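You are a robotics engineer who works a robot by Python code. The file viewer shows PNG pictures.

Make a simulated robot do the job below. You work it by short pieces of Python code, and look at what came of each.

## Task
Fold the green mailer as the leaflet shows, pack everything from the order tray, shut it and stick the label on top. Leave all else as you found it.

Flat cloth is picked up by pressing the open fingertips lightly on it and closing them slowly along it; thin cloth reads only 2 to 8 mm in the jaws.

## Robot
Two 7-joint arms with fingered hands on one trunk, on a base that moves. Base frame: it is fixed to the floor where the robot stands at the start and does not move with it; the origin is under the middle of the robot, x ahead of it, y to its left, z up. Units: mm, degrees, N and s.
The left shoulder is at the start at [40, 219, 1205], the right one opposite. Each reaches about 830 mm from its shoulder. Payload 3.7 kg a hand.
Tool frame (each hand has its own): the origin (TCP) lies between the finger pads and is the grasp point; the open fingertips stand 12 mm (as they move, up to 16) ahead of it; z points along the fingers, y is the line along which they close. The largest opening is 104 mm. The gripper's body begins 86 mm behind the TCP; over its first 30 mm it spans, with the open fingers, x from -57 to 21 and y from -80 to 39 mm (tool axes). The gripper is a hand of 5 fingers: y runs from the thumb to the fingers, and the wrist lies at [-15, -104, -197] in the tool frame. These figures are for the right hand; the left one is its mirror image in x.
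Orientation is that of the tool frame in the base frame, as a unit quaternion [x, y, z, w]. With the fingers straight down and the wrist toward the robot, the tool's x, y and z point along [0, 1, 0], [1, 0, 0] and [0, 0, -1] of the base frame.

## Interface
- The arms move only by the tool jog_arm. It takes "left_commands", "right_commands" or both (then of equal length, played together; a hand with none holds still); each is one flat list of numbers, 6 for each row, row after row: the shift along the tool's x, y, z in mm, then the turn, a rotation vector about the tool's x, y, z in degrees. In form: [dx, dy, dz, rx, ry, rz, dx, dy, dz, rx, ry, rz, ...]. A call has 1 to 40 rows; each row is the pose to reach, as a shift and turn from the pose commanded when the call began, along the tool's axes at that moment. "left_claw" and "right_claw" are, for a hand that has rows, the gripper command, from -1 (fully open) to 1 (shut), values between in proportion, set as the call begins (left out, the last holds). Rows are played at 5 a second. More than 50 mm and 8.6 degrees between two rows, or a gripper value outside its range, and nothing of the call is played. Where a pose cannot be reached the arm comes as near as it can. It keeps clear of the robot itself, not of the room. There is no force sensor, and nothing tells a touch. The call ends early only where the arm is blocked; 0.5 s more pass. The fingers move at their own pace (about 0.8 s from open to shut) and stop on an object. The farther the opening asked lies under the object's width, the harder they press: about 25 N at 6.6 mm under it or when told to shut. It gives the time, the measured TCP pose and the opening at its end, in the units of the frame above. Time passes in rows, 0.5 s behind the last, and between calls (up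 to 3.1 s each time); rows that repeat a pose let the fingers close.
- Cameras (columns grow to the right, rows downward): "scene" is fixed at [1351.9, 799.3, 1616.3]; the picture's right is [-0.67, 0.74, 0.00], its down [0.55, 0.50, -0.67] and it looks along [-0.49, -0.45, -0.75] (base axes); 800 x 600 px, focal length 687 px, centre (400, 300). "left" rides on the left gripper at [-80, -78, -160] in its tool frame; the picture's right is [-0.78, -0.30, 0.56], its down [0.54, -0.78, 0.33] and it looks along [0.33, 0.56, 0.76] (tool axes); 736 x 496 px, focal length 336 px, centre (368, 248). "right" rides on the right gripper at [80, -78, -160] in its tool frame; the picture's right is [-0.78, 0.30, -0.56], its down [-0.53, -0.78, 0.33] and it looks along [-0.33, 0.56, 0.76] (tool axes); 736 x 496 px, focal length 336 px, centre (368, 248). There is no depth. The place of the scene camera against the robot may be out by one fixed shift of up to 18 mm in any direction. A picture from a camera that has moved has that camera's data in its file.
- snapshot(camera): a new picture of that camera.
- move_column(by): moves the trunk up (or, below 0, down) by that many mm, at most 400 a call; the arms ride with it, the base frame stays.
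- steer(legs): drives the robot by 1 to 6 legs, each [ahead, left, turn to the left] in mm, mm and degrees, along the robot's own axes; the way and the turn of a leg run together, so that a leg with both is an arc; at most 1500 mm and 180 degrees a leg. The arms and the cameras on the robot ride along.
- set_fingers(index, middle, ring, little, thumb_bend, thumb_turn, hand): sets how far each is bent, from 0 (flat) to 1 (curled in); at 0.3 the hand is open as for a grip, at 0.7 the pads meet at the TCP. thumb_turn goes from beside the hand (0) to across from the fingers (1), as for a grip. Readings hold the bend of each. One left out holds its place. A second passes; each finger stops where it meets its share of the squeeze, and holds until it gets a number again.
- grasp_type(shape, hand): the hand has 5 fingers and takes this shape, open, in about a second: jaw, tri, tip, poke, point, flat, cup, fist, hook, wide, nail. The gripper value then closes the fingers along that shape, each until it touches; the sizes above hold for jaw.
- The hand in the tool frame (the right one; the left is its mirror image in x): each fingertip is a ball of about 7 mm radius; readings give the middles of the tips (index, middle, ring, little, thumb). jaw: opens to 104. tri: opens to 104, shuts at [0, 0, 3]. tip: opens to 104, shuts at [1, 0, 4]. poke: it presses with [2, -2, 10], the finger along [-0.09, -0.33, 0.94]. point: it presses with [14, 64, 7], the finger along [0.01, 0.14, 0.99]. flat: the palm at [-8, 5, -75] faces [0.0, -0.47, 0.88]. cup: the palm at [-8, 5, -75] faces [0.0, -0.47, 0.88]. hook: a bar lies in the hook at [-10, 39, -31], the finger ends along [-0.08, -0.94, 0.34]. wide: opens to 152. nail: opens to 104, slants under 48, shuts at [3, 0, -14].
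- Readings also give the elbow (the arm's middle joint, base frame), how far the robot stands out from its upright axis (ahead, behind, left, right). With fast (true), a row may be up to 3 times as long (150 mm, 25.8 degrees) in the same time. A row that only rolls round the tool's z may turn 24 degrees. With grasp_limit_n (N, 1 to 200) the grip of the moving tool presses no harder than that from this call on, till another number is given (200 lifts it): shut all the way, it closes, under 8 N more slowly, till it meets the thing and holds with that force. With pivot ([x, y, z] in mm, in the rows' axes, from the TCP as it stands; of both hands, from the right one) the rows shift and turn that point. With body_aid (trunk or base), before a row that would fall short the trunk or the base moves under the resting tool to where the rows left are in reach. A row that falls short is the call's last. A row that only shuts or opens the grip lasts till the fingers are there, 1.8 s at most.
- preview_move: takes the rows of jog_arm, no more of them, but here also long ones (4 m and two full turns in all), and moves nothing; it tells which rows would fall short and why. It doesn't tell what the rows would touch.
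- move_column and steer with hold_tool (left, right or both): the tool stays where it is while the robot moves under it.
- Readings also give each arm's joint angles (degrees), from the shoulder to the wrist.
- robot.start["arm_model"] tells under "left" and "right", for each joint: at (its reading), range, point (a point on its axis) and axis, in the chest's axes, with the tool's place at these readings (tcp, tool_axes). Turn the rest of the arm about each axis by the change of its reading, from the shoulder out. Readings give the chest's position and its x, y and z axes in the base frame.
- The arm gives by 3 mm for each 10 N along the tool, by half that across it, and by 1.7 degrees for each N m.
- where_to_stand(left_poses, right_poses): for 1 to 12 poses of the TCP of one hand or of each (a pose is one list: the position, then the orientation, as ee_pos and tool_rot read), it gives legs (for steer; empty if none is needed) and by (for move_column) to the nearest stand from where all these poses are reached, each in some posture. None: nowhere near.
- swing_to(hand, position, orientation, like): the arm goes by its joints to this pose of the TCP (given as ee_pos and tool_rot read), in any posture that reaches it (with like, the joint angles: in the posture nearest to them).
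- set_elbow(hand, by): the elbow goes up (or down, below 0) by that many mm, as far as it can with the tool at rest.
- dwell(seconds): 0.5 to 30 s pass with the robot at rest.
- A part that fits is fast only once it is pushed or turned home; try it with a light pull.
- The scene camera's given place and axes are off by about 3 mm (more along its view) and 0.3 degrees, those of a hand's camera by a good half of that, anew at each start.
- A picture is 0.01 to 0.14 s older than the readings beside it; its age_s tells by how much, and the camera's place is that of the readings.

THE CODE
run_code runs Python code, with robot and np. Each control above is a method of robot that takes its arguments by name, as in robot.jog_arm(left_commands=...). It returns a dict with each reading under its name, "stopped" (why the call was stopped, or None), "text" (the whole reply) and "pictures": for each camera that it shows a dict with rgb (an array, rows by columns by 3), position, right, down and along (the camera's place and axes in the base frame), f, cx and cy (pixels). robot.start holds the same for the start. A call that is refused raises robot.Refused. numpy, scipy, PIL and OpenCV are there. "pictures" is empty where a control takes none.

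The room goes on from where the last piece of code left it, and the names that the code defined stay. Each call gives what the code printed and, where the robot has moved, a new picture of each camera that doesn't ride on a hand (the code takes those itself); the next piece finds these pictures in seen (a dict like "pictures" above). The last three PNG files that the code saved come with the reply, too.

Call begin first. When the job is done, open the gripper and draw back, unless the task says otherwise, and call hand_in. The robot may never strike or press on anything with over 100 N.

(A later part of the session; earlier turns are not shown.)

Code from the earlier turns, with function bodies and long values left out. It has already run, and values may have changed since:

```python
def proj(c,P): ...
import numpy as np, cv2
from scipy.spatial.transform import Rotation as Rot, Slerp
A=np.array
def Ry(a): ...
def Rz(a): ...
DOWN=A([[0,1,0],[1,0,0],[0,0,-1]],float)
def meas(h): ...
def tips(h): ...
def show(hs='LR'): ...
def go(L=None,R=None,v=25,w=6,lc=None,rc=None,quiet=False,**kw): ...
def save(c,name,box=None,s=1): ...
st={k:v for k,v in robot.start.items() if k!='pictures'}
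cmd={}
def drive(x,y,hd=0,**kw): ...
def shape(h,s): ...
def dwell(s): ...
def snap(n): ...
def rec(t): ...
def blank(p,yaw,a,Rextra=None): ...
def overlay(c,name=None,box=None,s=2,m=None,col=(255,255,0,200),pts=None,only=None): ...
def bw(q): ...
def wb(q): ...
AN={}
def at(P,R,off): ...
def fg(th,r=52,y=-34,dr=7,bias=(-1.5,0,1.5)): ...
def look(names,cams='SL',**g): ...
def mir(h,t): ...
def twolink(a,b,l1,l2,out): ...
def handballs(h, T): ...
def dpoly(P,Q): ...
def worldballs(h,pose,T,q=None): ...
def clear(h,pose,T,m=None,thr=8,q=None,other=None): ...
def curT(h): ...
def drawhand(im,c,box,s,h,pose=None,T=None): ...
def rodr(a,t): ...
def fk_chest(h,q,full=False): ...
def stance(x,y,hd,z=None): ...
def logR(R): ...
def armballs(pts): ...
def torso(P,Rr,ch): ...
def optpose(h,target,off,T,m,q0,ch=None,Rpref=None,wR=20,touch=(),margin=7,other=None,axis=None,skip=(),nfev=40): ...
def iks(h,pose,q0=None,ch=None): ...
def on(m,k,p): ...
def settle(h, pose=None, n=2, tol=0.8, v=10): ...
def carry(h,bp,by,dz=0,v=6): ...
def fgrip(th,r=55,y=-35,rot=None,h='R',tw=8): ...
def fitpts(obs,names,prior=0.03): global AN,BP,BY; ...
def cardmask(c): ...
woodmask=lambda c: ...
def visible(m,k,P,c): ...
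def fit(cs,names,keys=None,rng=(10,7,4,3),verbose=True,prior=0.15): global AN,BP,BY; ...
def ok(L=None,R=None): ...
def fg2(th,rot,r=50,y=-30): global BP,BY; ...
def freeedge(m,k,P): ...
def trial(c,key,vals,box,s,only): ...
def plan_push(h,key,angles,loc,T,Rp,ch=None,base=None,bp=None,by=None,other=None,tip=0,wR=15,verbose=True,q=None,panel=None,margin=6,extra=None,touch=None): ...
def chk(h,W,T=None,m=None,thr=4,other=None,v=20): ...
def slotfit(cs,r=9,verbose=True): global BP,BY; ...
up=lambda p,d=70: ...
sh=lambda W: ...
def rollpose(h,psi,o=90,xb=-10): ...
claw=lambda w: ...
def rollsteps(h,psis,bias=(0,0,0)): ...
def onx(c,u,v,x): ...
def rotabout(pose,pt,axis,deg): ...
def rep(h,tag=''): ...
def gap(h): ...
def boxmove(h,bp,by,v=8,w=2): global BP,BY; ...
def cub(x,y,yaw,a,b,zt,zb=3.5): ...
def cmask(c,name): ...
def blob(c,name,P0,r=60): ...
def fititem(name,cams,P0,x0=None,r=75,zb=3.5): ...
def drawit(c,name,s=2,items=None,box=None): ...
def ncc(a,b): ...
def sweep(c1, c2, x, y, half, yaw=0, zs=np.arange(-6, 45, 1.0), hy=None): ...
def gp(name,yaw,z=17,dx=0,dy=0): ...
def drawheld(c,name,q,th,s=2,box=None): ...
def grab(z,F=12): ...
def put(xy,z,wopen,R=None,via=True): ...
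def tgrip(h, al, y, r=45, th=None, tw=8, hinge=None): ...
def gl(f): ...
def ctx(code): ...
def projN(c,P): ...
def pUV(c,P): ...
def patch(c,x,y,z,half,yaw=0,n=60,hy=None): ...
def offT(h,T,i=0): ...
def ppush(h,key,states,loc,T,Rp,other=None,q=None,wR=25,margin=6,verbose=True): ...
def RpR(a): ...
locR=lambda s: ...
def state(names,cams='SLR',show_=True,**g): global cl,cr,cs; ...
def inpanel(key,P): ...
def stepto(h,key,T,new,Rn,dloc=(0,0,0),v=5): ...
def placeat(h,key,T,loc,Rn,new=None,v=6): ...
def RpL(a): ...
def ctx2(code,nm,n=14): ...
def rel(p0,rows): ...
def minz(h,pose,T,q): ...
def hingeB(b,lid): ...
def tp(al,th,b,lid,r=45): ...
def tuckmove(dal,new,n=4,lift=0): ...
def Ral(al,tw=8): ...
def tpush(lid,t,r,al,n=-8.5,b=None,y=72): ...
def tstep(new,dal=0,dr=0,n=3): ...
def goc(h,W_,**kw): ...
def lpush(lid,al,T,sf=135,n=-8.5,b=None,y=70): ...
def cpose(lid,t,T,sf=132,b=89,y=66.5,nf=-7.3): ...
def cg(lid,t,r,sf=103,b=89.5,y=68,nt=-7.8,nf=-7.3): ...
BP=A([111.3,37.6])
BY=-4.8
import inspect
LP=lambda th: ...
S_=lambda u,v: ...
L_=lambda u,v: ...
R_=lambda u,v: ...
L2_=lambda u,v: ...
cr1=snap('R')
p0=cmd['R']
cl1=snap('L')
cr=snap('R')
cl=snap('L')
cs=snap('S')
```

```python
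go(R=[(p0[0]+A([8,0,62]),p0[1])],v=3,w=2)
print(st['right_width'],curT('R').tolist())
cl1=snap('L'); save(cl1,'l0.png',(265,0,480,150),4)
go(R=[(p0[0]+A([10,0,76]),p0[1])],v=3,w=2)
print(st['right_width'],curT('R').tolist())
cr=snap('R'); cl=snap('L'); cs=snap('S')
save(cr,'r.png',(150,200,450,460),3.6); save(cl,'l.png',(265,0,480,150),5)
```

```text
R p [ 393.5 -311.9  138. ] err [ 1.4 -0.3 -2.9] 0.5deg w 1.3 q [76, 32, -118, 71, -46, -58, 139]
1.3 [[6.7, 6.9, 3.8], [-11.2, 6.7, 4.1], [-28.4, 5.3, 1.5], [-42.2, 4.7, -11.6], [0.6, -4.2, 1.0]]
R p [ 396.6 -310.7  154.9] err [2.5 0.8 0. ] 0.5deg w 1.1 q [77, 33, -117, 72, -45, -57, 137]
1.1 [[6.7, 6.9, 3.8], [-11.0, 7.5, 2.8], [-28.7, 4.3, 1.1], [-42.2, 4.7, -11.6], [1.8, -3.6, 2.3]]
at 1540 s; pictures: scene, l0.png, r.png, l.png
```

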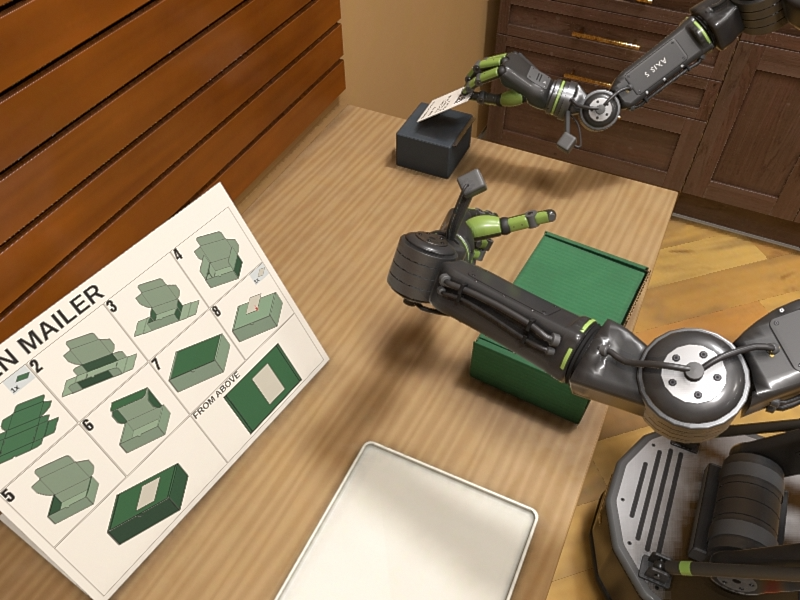

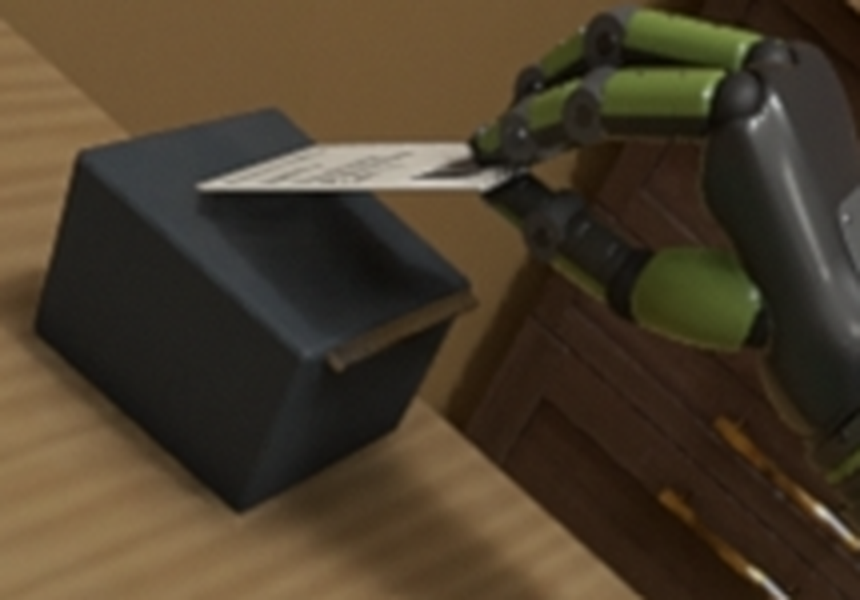

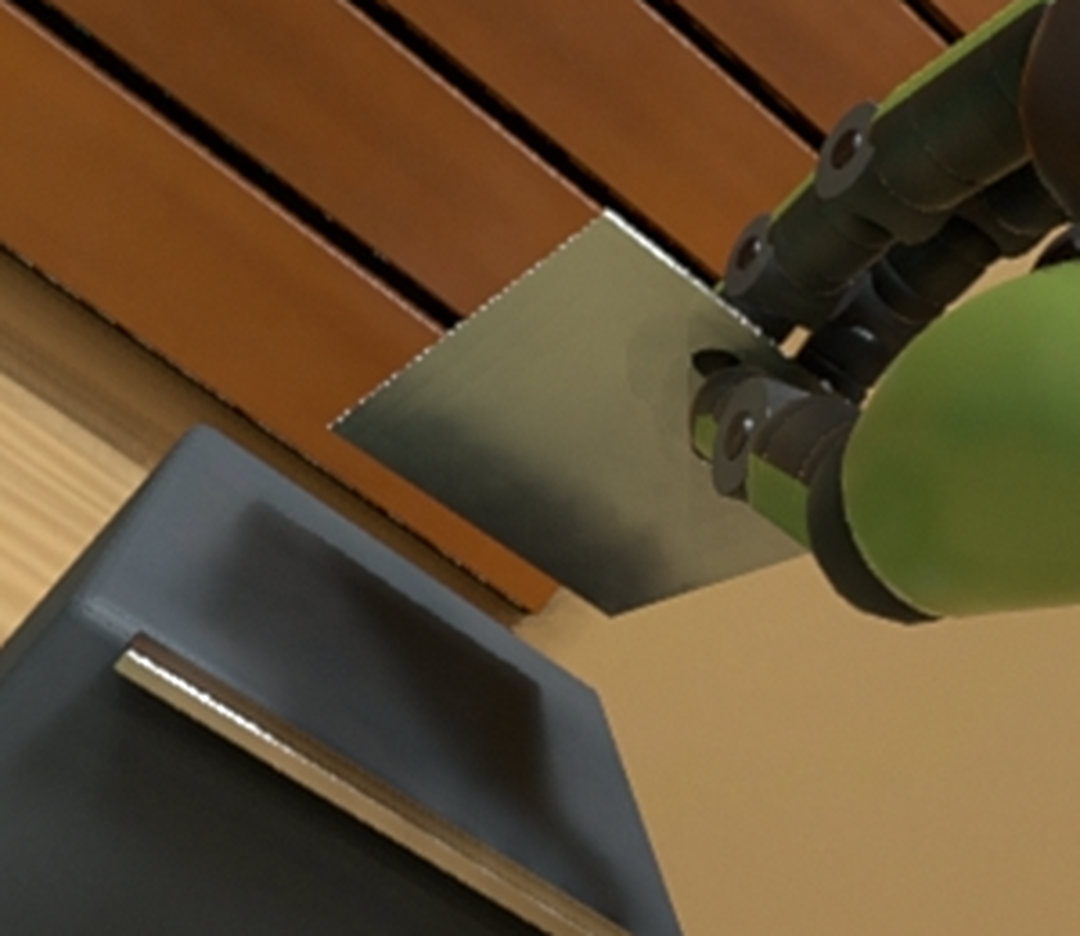

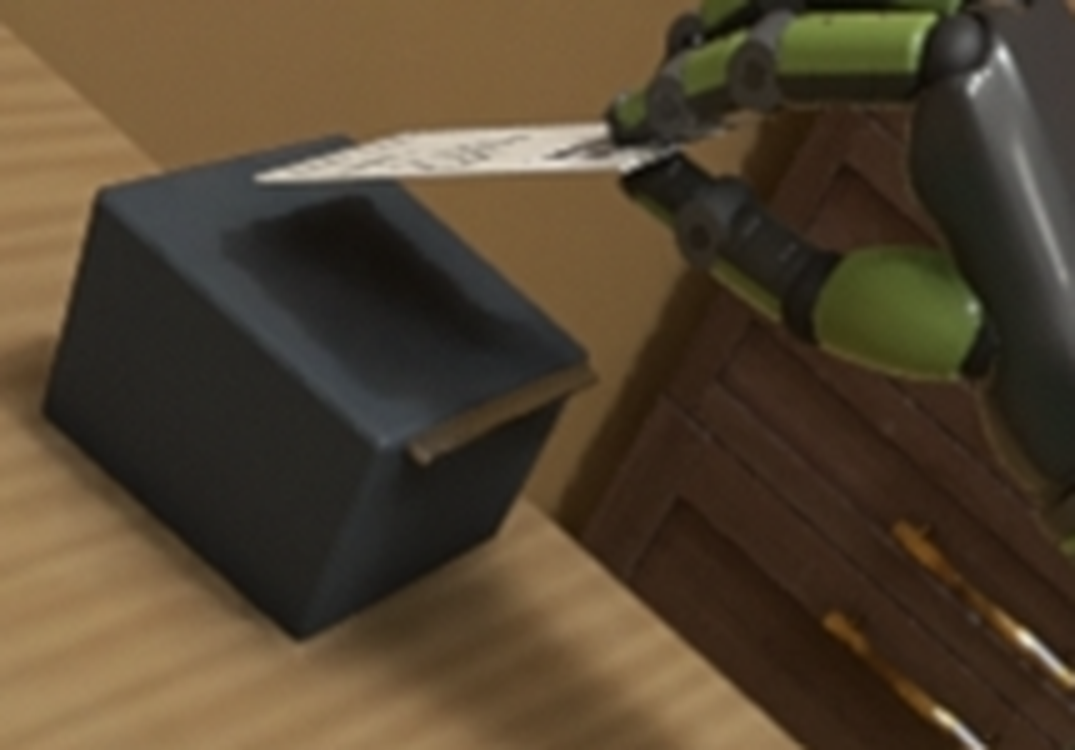

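```python
from scipy.optimize import least_squares
LW,LL=75.5,114.0
LC={'NL':A([0,LW/2,0]),'NR':A([0,-LW/2,0]),'FL':A([LL,LW/2,0]),'FR':A([LL,-LW/2,0])}
def labfit(obs,x0):
    def f(x):
        Rm=Rot.from_rotvec(x[3:]).as_matrix()
        return np.concatenate([proj(c,x[:3]+Rm@LC[k])-A([u,v]) for c,k,u,v in obs])
    s=least_squares(f,x0); print('res',s.fun.round(1)); return s.x[:3],Rot.from_rotvec(s.x[3:]).as_matrix()
r_=lambda k,u,v:(cr,k,150+u/3.6,200+v/3.6); l_=lambda k,u,v:(cl,k,265+u/5,v/5)
lp,lR=labfit([r_('NL',606,209),r_('FL',327,428),r_('FR',611,618),l_('FL',254,180),l_('FR',400,133),l_('NR',738,124),l_('NL',637,170)],np.r_[386,-310,162,0,0.6,0])
print(lp.round(1),Rot.from_matrix(lR).as_euler('ZYX',degrees=True).round(1))
pm,Rm=meas('R')
LT=(Rm.T@(lp-pm),Rm.T@lR); print(LT[0].round(1),LT[1].round(3))
print('tips in label',[(lR.T@(t_-lp)).round(1).tolist() for t_ in tips('R')])
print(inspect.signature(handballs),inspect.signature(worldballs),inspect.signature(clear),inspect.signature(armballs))
hb=handballs('R',curT('R')) if len(inspect.signature(handballs).parameters)>=2 else None
print(hb)
```

```text
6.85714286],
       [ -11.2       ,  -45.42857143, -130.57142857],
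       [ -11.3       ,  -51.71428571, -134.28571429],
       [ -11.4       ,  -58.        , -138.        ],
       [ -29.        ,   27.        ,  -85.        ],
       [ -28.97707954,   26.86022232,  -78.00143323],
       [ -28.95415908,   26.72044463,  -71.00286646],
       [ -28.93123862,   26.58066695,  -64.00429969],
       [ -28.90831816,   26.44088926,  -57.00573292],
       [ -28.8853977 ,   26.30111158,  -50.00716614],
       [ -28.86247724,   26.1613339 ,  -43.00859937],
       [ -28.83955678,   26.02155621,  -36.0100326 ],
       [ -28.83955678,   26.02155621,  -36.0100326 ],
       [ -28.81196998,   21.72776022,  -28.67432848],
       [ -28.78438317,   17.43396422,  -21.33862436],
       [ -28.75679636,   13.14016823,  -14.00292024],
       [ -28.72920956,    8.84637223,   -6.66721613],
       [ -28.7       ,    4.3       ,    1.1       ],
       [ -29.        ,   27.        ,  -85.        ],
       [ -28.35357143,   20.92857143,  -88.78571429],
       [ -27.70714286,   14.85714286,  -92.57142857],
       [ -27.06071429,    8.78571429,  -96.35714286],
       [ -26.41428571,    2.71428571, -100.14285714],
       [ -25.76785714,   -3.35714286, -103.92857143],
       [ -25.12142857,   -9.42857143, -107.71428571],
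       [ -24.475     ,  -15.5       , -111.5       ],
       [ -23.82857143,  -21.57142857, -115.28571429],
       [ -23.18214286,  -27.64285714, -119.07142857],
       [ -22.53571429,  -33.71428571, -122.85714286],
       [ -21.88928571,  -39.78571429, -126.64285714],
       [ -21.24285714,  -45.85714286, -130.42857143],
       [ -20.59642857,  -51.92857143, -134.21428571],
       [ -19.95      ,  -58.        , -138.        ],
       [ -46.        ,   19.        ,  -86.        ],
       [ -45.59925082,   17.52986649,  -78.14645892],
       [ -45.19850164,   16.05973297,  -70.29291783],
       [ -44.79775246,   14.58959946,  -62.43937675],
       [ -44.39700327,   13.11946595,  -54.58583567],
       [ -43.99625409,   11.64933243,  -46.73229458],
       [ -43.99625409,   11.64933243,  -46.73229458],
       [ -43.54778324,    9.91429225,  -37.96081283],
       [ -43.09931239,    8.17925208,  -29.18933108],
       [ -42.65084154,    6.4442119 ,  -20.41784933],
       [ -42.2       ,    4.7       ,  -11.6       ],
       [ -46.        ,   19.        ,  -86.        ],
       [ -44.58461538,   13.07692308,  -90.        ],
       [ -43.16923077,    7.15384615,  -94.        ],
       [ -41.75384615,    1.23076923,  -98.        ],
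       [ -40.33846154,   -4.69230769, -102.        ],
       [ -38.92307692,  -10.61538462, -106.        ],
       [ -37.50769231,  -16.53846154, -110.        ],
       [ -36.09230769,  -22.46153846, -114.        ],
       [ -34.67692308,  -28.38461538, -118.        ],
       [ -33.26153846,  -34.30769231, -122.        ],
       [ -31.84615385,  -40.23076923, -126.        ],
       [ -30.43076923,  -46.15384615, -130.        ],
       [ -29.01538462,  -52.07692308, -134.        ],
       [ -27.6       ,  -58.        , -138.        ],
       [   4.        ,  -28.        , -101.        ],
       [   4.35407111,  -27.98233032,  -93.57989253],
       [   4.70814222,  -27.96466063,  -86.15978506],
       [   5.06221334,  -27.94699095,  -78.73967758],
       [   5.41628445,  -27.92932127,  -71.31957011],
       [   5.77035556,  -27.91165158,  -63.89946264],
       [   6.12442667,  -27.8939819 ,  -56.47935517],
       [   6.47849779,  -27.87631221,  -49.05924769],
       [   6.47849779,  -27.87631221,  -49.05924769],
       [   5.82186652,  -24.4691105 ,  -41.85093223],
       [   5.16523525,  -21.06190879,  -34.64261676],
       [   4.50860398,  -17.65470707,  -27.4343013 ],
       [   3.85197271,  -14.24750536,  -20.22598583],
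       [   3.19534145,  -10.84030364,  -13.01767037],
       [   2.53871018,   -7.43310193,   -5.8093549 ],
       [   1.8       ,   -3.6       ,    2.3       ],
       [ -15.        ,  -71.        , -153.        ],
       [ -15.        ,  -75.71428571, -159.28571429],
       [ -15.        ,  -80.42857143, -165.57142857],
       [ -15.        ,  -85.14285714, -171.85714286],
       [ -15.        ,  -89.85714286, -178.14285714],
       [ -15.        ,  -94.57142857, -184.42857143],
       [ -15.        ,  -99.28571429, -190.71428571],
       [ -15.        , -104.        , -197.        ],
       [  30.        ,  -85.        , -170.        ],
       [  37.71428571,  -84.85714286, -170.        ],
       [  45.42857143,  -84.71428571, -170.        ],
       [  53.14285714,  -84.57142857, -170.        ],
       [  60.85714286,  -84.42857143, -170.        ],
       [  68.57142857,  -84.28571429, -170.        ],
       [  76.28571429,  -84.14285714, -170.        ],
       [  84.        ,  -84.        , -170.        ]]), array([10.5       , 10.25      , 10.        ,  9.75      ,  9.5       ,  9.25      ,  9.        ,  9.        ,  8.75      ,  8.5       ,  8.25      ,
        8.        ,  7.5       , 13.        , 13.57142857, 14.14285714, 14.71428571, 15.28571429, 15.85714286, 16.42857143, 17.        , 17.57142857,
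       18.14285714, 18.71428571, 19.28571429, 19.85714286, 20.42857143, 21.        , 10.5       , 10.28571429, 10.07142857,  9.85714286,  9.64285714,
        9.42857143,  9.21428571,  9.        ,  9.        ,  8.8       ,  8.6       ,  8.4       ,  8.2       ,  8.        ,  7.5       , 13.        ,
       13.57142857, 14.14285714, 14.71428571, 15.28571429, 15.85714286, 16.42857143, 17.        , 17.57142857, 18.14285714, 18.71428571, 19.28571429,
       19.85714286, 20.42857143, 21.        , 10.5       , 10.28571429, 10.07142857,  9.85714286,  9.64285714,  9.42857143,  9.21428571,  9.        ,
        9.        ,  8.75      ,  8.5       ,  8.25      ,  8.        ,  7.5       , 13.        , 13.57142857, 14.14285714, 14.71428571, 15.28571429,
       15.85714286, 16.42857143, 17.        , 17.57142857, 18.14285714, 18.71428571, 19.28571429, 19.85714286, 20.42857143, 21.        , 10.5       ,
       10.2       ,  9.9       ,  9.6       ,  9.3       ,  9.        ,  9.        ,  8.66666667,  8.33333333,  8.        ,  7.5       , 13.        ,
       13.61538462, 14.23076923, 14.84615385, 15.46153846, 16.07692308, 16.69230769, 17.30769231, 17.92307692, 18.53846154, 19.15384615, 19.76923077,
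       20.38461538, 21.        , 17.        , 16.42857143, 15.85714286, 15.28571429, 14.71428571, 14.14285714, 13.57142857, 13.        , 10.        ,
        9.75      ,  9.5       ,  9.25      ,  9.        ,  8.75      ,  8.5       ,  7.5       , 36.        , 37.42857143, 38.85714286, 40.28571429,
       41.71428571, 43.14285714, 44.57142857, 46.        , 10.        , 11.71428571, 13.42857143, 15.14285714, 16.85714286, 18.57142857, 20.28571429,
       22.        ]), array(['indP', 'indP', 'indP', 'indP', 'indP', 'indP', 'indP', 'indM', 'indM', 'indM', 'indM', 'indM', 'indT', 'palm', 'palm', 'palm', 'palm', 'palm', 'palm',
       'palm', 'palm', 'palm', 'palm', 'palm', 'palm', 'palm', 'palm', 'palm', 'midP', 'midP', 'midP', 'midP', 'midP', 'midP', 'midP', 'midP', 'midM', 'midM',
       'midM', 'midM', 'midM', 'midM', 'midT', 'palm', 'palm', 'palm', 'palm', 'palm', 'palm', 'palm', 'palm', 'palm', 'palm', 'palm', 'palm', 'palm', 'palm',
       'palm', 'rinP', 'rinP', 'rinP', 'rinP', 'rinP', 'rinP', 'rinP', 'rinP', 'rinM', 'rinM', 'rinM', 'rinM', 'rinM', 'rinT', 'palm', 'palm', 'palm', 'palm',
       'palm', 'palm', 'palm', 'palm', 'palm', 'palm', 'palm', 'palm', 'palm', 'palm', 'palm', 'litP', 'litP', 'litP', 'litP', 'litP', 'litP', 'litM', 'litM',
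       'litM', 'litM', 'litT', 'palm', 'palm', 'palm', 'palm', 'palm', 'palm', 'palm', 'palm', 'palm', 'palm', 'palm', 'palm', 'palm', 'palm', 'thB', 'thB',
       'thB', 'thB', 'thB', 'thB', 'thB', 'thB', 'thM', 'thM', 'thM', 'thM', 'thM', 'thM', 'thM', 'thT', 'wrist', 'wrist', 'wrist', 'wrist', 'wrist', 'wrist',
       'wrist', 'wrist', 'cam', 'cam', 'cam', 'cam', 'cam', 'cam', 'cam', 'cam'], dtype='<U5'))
at 1540 s; pictures: none, as the robot has not moved
```

```python
lp,lR=labfit([r_('NL',606,209),r_('FL',327,428),r_('FR',611,618),l_('FL',254,180),l_('FR',400,133),l_('NR',738,124),l_('NL',637,170)],np.r_[386,-310,162,0,0.6,0])
print(lp.round(1),Rot.from_matrix(lR).as_euler('ZYX',degrees=True).round(1))
print(LT[0].round(1),LT[1].round(3).tolist())
print('tips in label',[(lR.T@(t_-lp)).round(1).tolist() for t_ in tips('R')])
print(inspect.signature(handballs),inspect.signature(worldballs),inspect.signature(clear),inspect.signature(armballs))
HB=handballs('R',curT('R'))
def lowest(pose):
    P=pose[0]+HB[0]@pose[1].T; Pb=A([wb(p) for p in P])
    dx=np.maximum(0,-84-Pb[:,0]); dz=Pb[:,2]-80
    d=np.where(dx>0,np.hypot(dx,np.maximum(dz,0)),dz)-HB[1]; i=d.argmin(); return round(d[i],1),HB[2][i],Pb[i].round()
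for al in (45,50,55,62):
    for z in (95,100,105):
        print(al,z,lowest((bw([-42,-19.5,z]),Rz(BY)@Ry(-al)@DOWN@Rz(-8))))
```

```text
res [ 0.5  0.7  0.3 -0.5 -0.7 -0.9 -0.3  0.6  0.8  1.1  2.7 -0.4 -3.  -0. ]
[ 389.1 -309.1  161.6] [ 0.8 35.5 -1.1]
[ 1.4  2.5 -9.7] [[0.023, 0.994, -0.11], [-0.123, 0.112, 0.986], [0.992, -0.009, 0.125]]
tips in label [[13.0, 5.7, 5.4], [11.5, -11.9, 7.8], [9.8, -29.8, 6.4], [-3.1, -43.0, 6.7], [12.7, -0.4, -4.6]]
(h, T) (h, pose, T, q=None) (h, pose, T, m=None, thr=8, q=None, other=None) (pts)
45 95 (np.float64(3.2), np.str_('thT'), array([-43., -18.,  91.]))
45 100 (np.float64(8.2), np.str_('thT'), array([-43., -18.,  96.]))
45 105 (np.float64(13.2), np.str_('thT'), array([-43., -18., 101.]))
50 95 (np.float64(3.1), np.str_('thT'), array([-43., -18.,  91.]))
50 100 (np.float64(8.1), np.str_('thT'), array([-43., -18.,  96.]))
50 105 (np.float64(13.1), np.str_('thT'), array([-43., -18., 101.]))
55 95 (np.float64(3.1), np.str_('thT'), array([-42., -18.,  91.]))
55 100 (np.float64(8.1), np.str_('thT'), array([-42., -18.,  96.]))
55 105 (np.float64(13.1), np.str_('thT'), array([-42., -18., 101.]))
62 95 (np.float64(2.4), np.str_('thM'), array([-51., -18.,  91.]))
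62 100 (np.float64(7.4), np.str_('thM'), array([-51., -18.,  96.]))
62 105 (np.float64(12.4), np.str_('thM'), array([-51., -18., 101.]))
at 1540 s; pictures: none, as the robot has not moved
```

```python
RP=Rz(BY-0.8)@Ry(-60)@DOWN@Rz(-8)
poseR=(bw([-42,-19.5,98]),RP); poseR2=(bw([-25,-19.5,160]),RP); poseR3=(bw([-110,-19.5,110]),RP)
TPT=A([-14,64,7.])
def pinL(P,yaw,al=10): return at(P,Rz(yaw)@Ry(-al)@DOWN,TPT)
for sx,sy in ((-380,40),(-400,90),(-430,90),(-430,40),(-460,60)):
    ch=stance(sx,sy,0)
    s=''
    for p in (poseR2,poseR,poseR3):
        q,e=iks('R',p,ch=ch); s+=' R%s %.1f'%(np.round(q).astype(int).tolist(),e)
    print(sx,sy,s)
    s=''
    for yaw in (-45,-60,-75):
        q,e=iks('L',pinL(bw([48,-19.5,82]),yaw),q0=[20,40,-20,100,30,-80,0],ch=ch); s+=' L%d%s %.1f'%(yaw,np.round(q).astype(int).tolist(),e)
    print('     ',s)
```

```text
-380 40  R[50, 21, -100, 115, -50, -100, 86] 0.4 R[45, 20, -105, 107, -55, -100, 93] 0.4 R[33, 20, -101, 114, -68, -102, 83] 0.4
       L-45[34, 25, -43, 103, 40, -63, 4] 0.2 L-60[38, 24, -40, 93, 59, -63, -22] 0.2 L-75[44, 21, -39, 79, 73, -69, -45] 0.3
-400 90  R[59, 29, -108, 118, -45, -100, 95] 0.4 R[52, 27, -110, 109, -51, -100, 101] 0.4 R[37, 29, -102, 118, -65, -100, 88] 0.4
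       L-45[41, 19, -51, 95, 38, -60, 9] 0.2 L-60[46, 20, -51, 85, 59, -57, -16] 0.3 L-75[51, 15, -48, 70, 75, -63, -44] 0.3
-430 90  R[63, 28, -108, 113, -41, -97, 99] 0.4 R[55, 26, -110, 105, -48, -97, 104] 0.4 R[44, 28, -105, 115, -59, -101, 93] 0.4
       L-45[46, 18, -53, 88, 42, -57, 6] 0.2 L-60[50, 17, -51, 76, 62, -56, -22] 0.3 L-75[56, 12, -50, 59, 80, -62, -50] 0.4
-430 40  R[57, 21, -101, 108, -43, -96, 92] 0.4 R[51, 19, -105, 100, -49, -96, 99] 0.4 R[40, 20, -100, 110, -60, -99, 88] 0.4
       L-45[41, 22, -45, 91, 45, -59, -1] 0.2 L-60[45, 20, -42, 79, 64, -61, -29] 0.3 L-75[52, 15, -40, 62, 76, -69, -54] 0.3
-460 60  R[59, 24, -101, 105, -41, -91, 96] 0.3 R[52, 21, -103, 98, -47, -91, 102] 0.3 R[48, 22, -105, 109, -53, -100, 94] 0.4
       L-45[47, 18, -49, 81, 47, -56, -3] 0.2 L-60[52, 17, -49, 68, 69, -56, -31] 0.3 L-75[59, 10, -44, 47, 80, -66, -60] 0.4
at 1540 s; pictures: none, as the robot has not moved
```

```python
goc('R',[(A([375,-310,200.]),cmd['R'][1]),(A([300,-290,210.]),Ry(-62)@DOWN@Rz(-8))],v=12,w=3)
print(st['right_width'])
RLp=Rz(-60)@Ry(-10)@DOWN
W=[(A([205,70,215.]),cmd['L'][1]),(A([200,70,200.]),RLp)]
chk('L',W,thr=20)
goc('L',W,v=20,w=7)
shape('L','point'); print(curT('L').tolist())
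cr=snap('R'); cl=snap('L'); cs=snap('S')
save(cr,'r.png',(150,200,450,460),3.6); save(cl,'l.png',None,1.3)
```

```text
R p [ 299.5 -288.9  210.2] err [-0.5  1.1  0.2] 0.5deg w 0.2 q [85, 44, -119, 105, -37, -69, 120]
0.2
every row is in reach left fingertips at the last pose, as now bent (base frame): [[720.0, 418.0, 1009.0], [782.0, 459.0, 1058.0], [796.0, 452.0, 1063.0], [805.0, 445.0, 1067.0], [765.0, 559.0, 1022.0
L p [199.8  69.9 202. ] err [-0.2 -0.1  2. ] 0.2deg w 133.4 q [64, 54, -57, 98, 95, -60, -25]
[[14.0, 66.1, -1.9], [-10.4, -8.6, -54.9], [-24.2, -10.0, -58.9], [-37.3, -10.7, -61.4], [19.3, 32.8, -27.5]]
at 1548 s; pictures: scene, r.png, l.png
```

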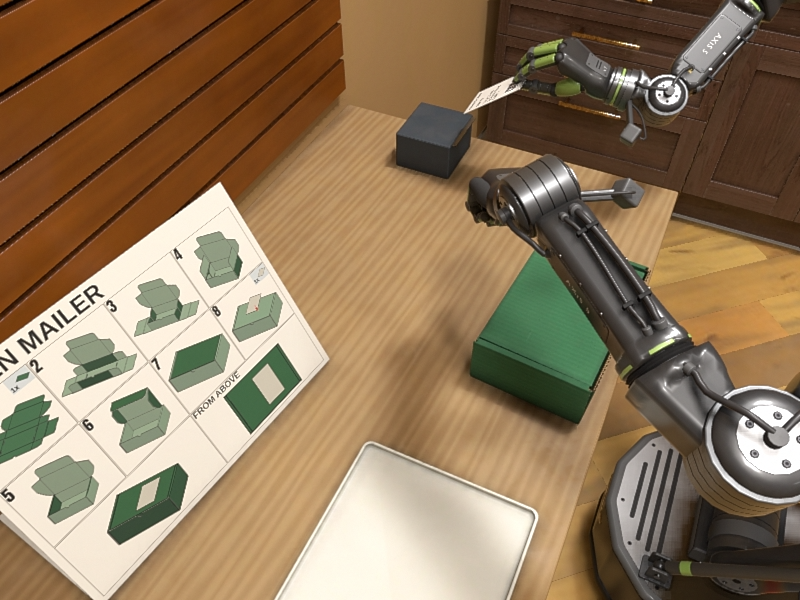

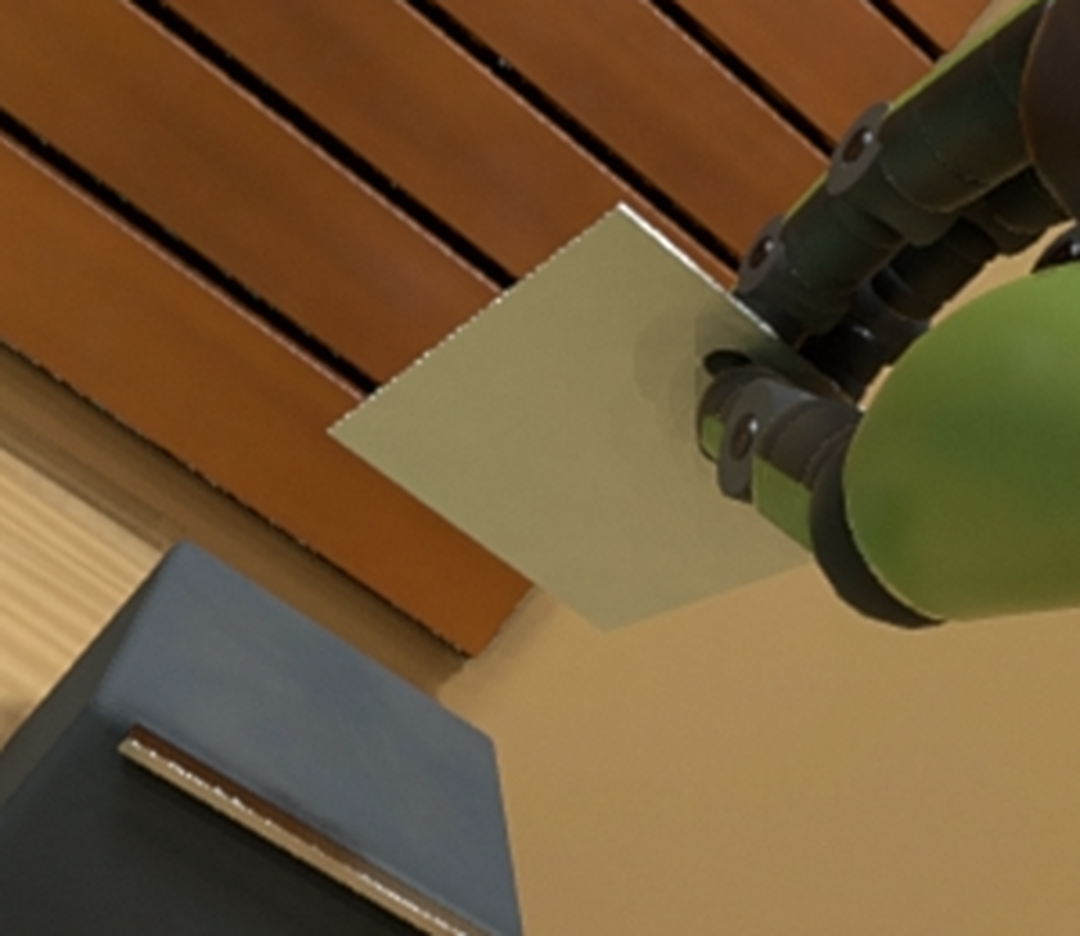

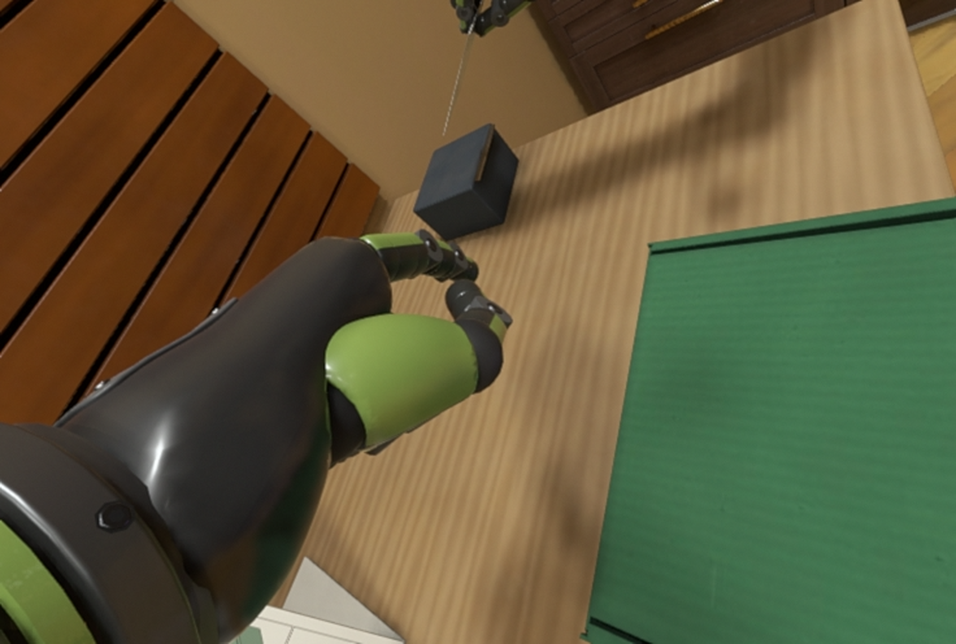

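```python
drive(-420,70,0)
show(); print(st['right_width'],curT('R').tolist())
state(['x','y','yaw'],show_=False); print(BP,BY)
save(cr,'r.png',None,1.4); overlay(cl,'l.png',None,1.4)
```

```text
drive None [-420.6   69.3] 0.1
L p [ 99.2 255.1 202. ] err [0. 0. 0.] 0.0deg w 0.0 q [64, 54, -57, 98, 95, -60, -25]
R p [ 203.4 -102.6  209.3] err [0. 0. 0.] 0.0deg w 2.1 q [85, 44, -119, 105, -37, -69, 120]
2.1 [[4.9, 7.3, 3.9], [-11.2, 7.1, 3.0], [-28.7, 4.3, 1.1], [-42.2, 4.7, -11.6], [1.3, -4.1, 1.2]]
fit x=111.0 y=34.7 yaw=-4.6 n 302 med 0.55
[111.01013546  34.71506753] -4.622968065066497
at 1550 s; pictures: scene, r.png, l.png
```

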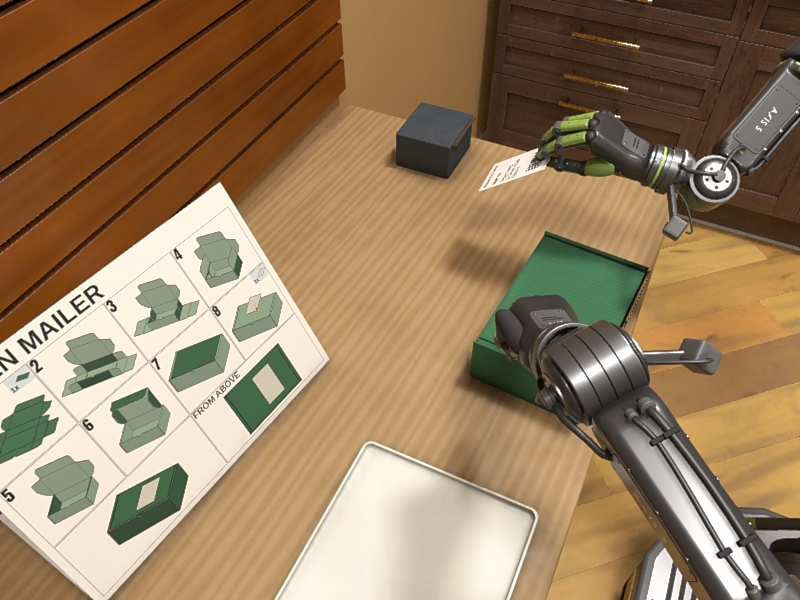

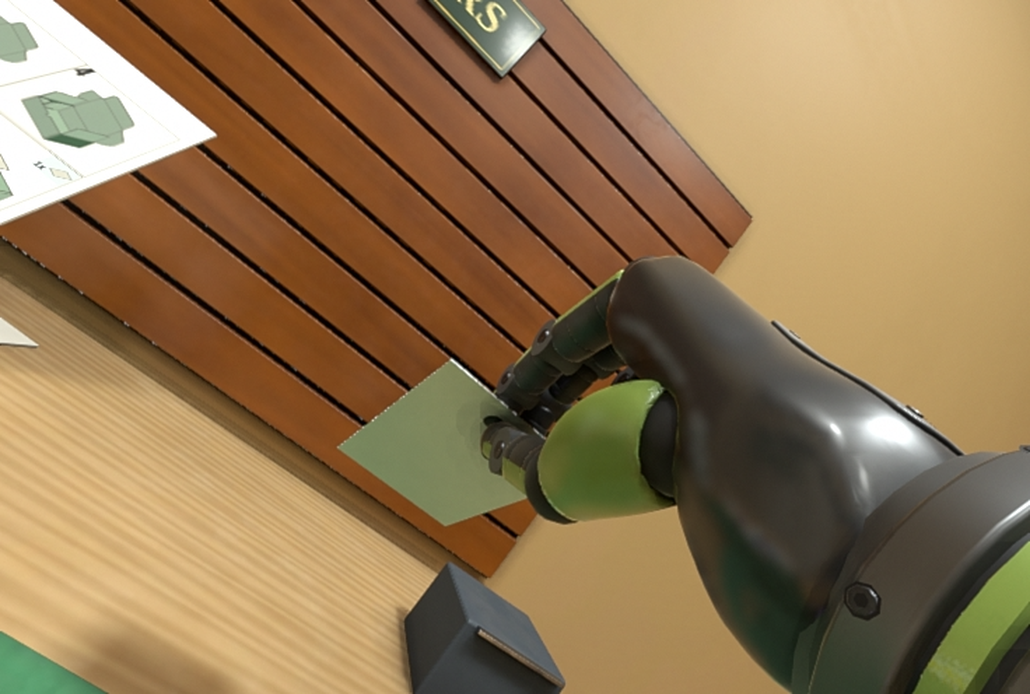

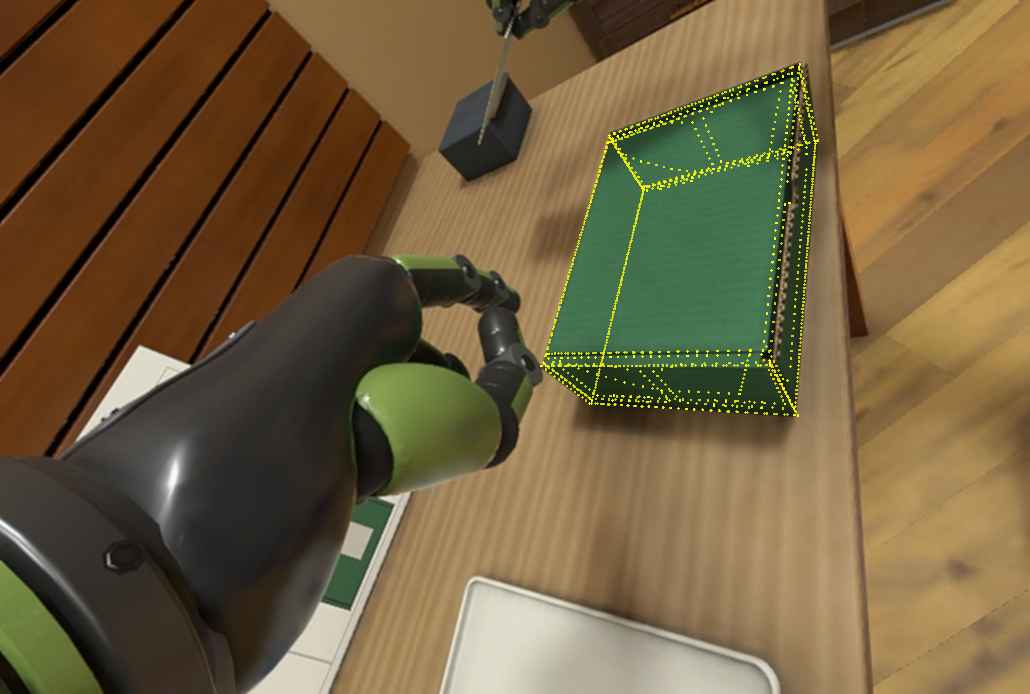

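```python
def hh(pL,pR):
    a=handballs('L',curT('L')); b=handballs('R',curT('R'))
    PA=a[0].copy()
    if np.sign(PA[a[2]=='cam'][-1,0])>0: PA[:,0]*=-1
    PA=pL[0]+PA@pL[1].T; PB=pR[0]+b[0]@pR[1].T
    D=np.linalg.norm(PA[:,None]-PB[None],axis=2)-a[1][:,None]-b[1][None]
    i,j=np.unravel_index(D.argmin(),D.shape); return round(D[i,j],1),str(a[2][i]),str(b[2][j])
TPT=A(st['left_fingertips'][0]); print(TPT)
RP=Rz(BY-0.8)@Ry(-60)@DOWN@Rz(-8)
hov=(bw([-25.5,-19.5,158]),RP)
Lw=pinL(bw([55,70,135]),-60)
print(hh(Lw,hov),hh(pinL(bw([48,-19.5,90]),-60),(bw([-42,-19.5,98]),RP)),hh(pinL(bw([48,-19.5,110]),-60),hov))
W=[(bw([-10,-60,200]),RP),hov]
chk('R',W,thr=15); chk('L',[Lw],thr=15)
goc('R',W,v=12,w=3)
goc('L',[Lw],v=20,w=5)
settle('R')
print(st['right_width'],curT('R').tolist())
state(['x','y','yaw'],show_=False); print(BP,BY)
save(cr,'r.png',(150,200,450,460),3.6); save(cl,'l.png',None,1.8); save(cs,'c.png',(440,160,700,430),4)
```

```text
[-14.4  62.4   0.5]
(np.float64(99.4), 'indM', 'indT') (np.float64(45.7), 'thM', 'indT') (np.float64(37.3), 'thM', 'indT')
every row is in reach right fingertips at the last pose, as now bent (base frame): [[687.0, 544.0, 963.0], [672.0, 541.0, 965.0], [655.0, 540.0, 966.0], [639.0, 546.0, 975.0], [680.0, 551.0, 955.0]]
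every row is in reach left fingertips at the last pose, as now bent (base frame): [[786.0, 490.0, 937.0], [856.0, 531.0, 981.0], [869.0, 522.0, 987.0], [879.0, 516.0, 990.0], [807.0, 518.0, 958.0]]
R p [ 83.4  17.9 159.1] err [-0.6  0.6  1.1] 0.4deg w 1.6 q [68, 25, -113, 115, -37, -102, 101]
L p [152.4 162.  123.8] err [-0.7  1.5 -0.9] 0.3deg w 0.0 q [62, 36, -62, 83, 84, -53, -25]
1.3 [[6.2, 6.9, 4.8], [-10.0, 7.7, 4.2], [-28.7, 4.3, 1.1], [-42.2, 4.7, -11.6], [1.3, -4.1, 1.2]]
fit x=109.5 y=35.6 yaw=-4.8 n 241 med 0.29
[109.52620104  35.62539077] -4.778671464295952
at 1557 s; pictures: scene, r.png, l.png, c.png
```

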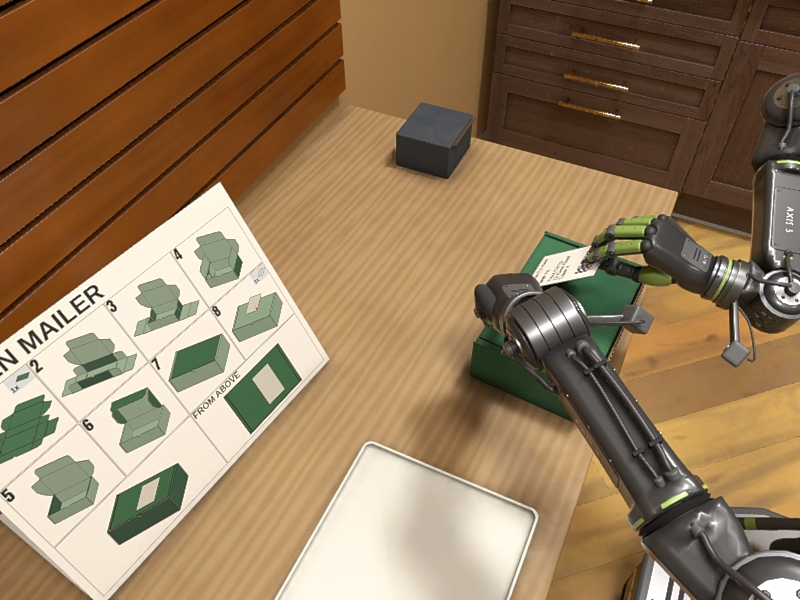

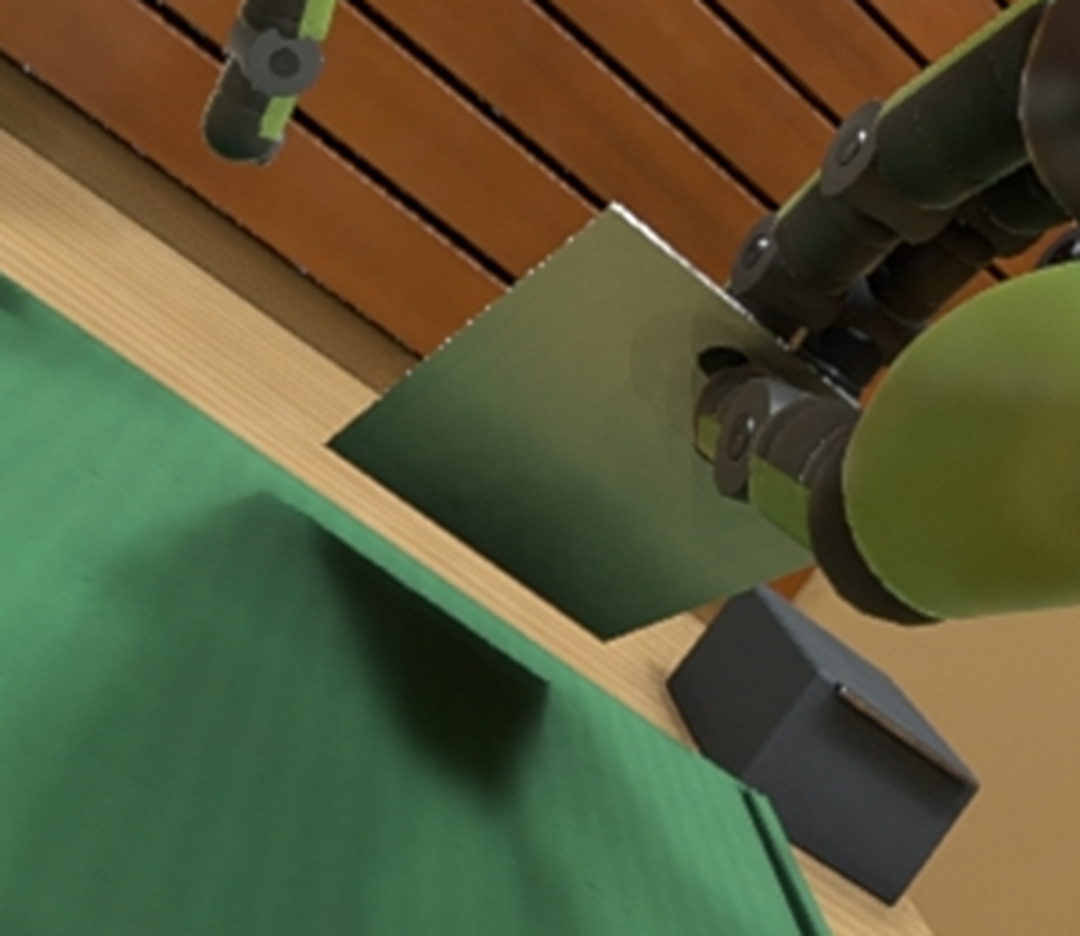

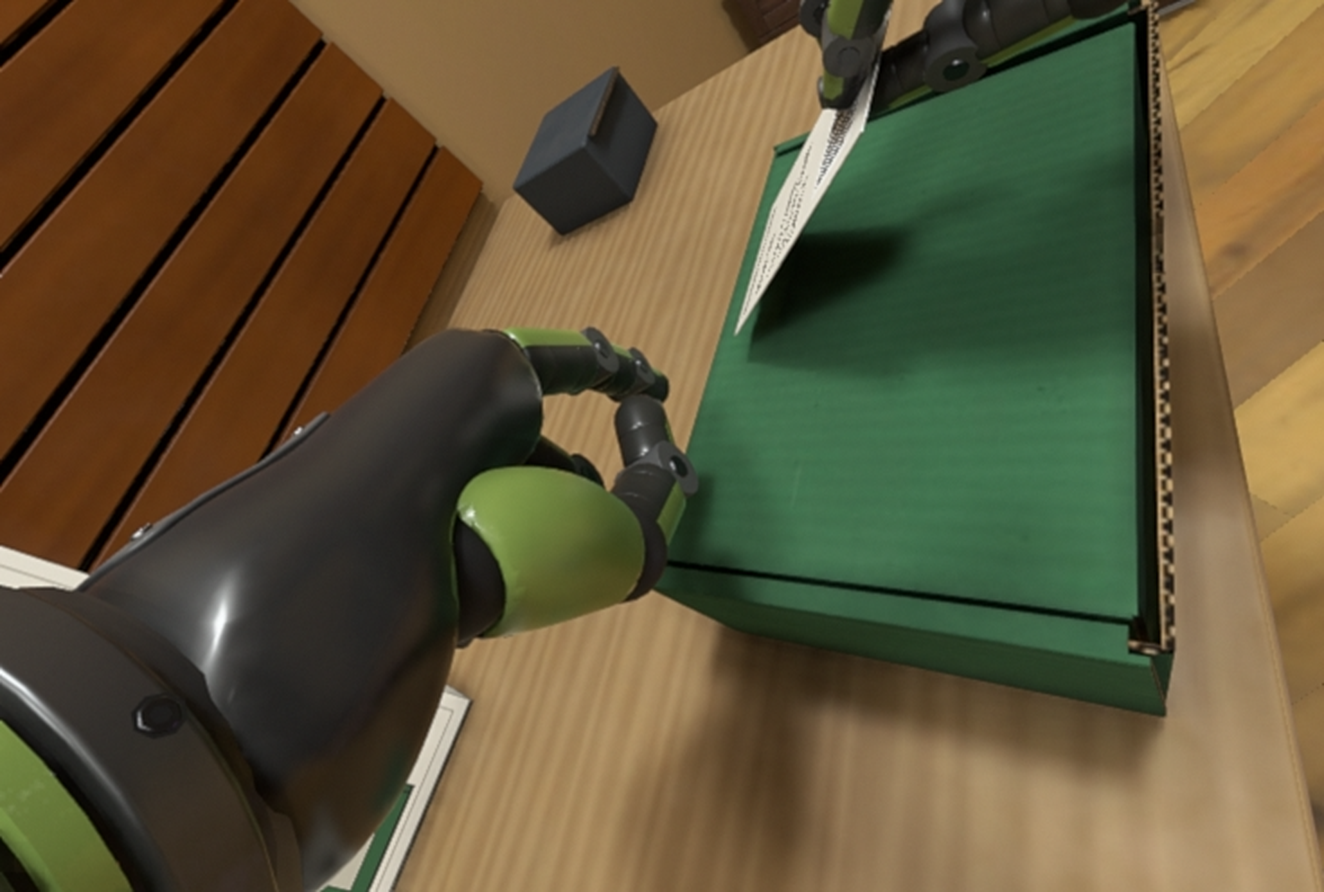

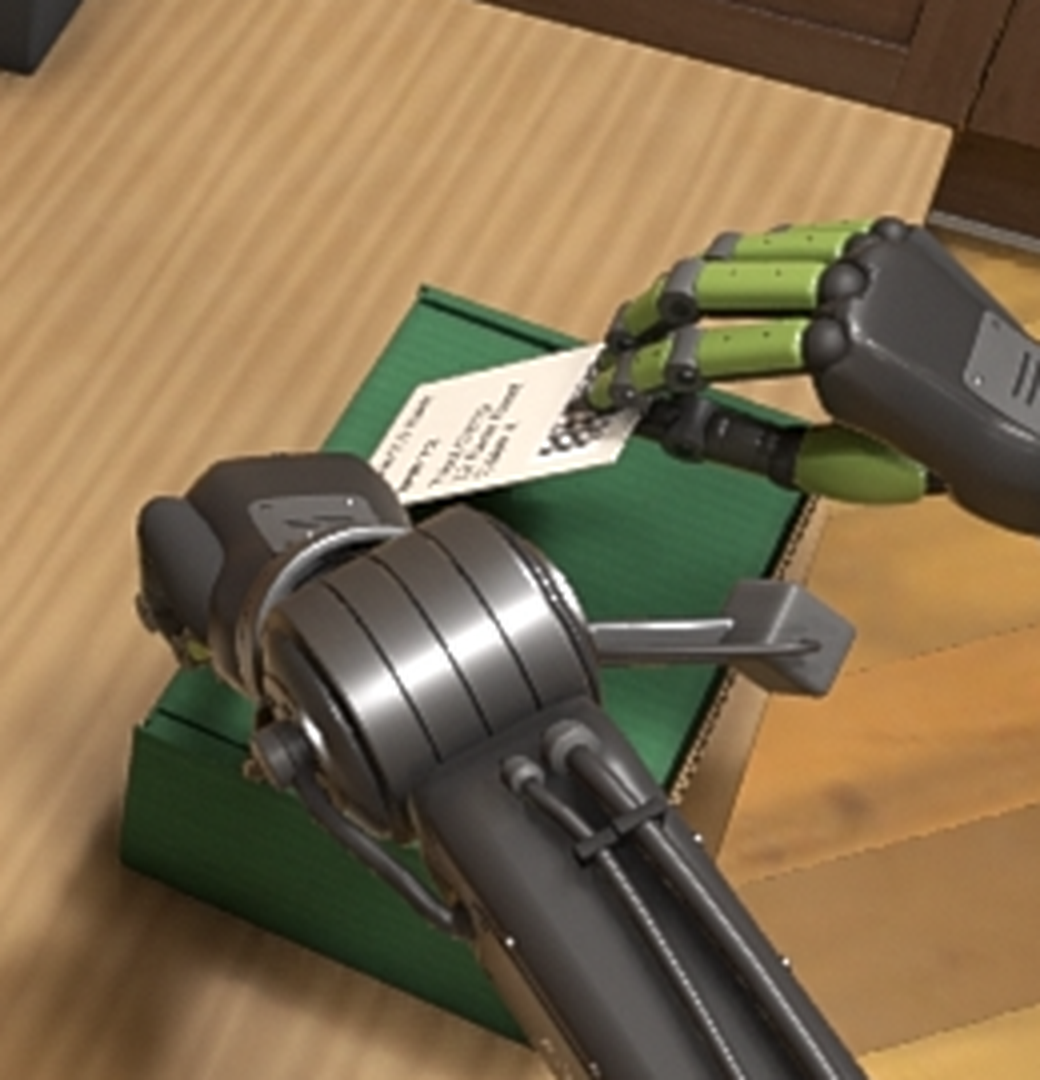

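```python
r_=lambda k,u,v:(cr,k,150+u/3.6,200+v/3.6); l_=lambda k,u,v:(cl,k,u/1.8,v/1.8); s_=lambda k,u,v:(cs,k,440+u/4,160+v/4)
pm,Rm=meas('R')
x0=np.r_[pm+Rm@LT[0],Rot.from_matrix(Rm@LT[1]).as_rotvec()]
lp,lR=labfit([r_('NL',614,201),r_('FL',326,444),r_('FR',606,641),l_('FL',736,335),l_('NL',865,128),s_('FR',419,385),s_('NL',614,461)],x0)
def labrep():
    print('corners B',{k:wb(lp+lR@v).round(1).tolist() for k,v in LC.items()})
    print('ypr B',Rot.from_matrix(Rz(-BY)@lR).as_euler('ZYX',degrees=True).round(1),'TCP B',wb(meas('R')[0]).round(1))
    print('tips in label',[(lR.T@(t_-lp)).round(1).tolist() for t_ in tips('R')])
labrep()
m=blank(BP,BY,AN); print([wb(on(m,'lid',[s__,0,-1.8])).round(1) for s__ in (0,24,80,138,160)])
print('cmd',wb(cmd['R'][0]).round(1))
```

```text
res [ 2.2  0.1  0.4 -0.6  0.6 -0.1  0.3  1.2 -0.1  2.2  0.9  0.3  1.2 -0.5]
corners B {'NL': [-29.7, 18.4, 168.0], 'NR': [-30.5, -57.1, 168.1], 'FL': [57.9, 17.3, 95.0], 'FR': [57.1, -58.2, 95.1]}
ypr B [-0.7 39.8 -0.1] TCP B [-22.  -20.2 158.4]
tips in label [[16.1, 6.4, 4.4], [15.0, -9.5, 7.4], [12.2, -28.5, 6.2], [-0.7, -41.9, 6.2], [14.3, -0.0, -6.2]]
[array([82.2, -0. , 80.8]), array([58.2, -0. , 80.4]), array([ 2.2, -0. , 79.6]), array([-55.8,  -0. ,  78.7]), array([-77.8,  -0. ,  78.3])]
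cmd [-22.2 -20.4 158.4]
at 1557 s; pictures: none, as the robot has not moved
```

```python
RP=Rz(0.7)@cmd['R'][1]
def layp(sg,ex=57.0,y=-19.3,Lr=101.7): return (bw([ex-Lr*np.cos(np.radians(sg)),y,80.3+Lr*np.sin(np.radians(sg))]),RP)
p=layp(38.6)
go(R=[up(p,6),p],v=3,w=2)
cl0=snap('L'); save(cl0,'l0.png',(330,0,670,260),3)
go(R=[layp(s__) for s__ in (35,31,27,23,20)],v=3,w=2)
print(st['right_width'],curT('R').tolist())
cr=snap('R'); cl=snap('L'); cs=snap('S')
save(cr,'r.png',(150,200,450,460),3.6); save(cl,'l.png',(330,0,670,260),4)
```

```text
R p [ 85.3  18.  142.8] err [-0.2 -0.2 -0.9] 0.2deg w 1.3 q [66, 25, -114, 113, -39, -101, 102]
R p [ 70.5  20.  115.5] err [1.  0.3 0.4] 0.2deg w 1.3 q [60, 24, -113, 110, -44, -101, 102]
1.3 [[6.2, 6.9, 4.8], [-10.0, 7.7, 4.2], [-28.7, 4.3, 1.1], [-42.2, 4.7, -11.6], [1.5, -3.9, 2.8]]
at 1562 s; pictures: scene, l0.png, r.png, l.png
```

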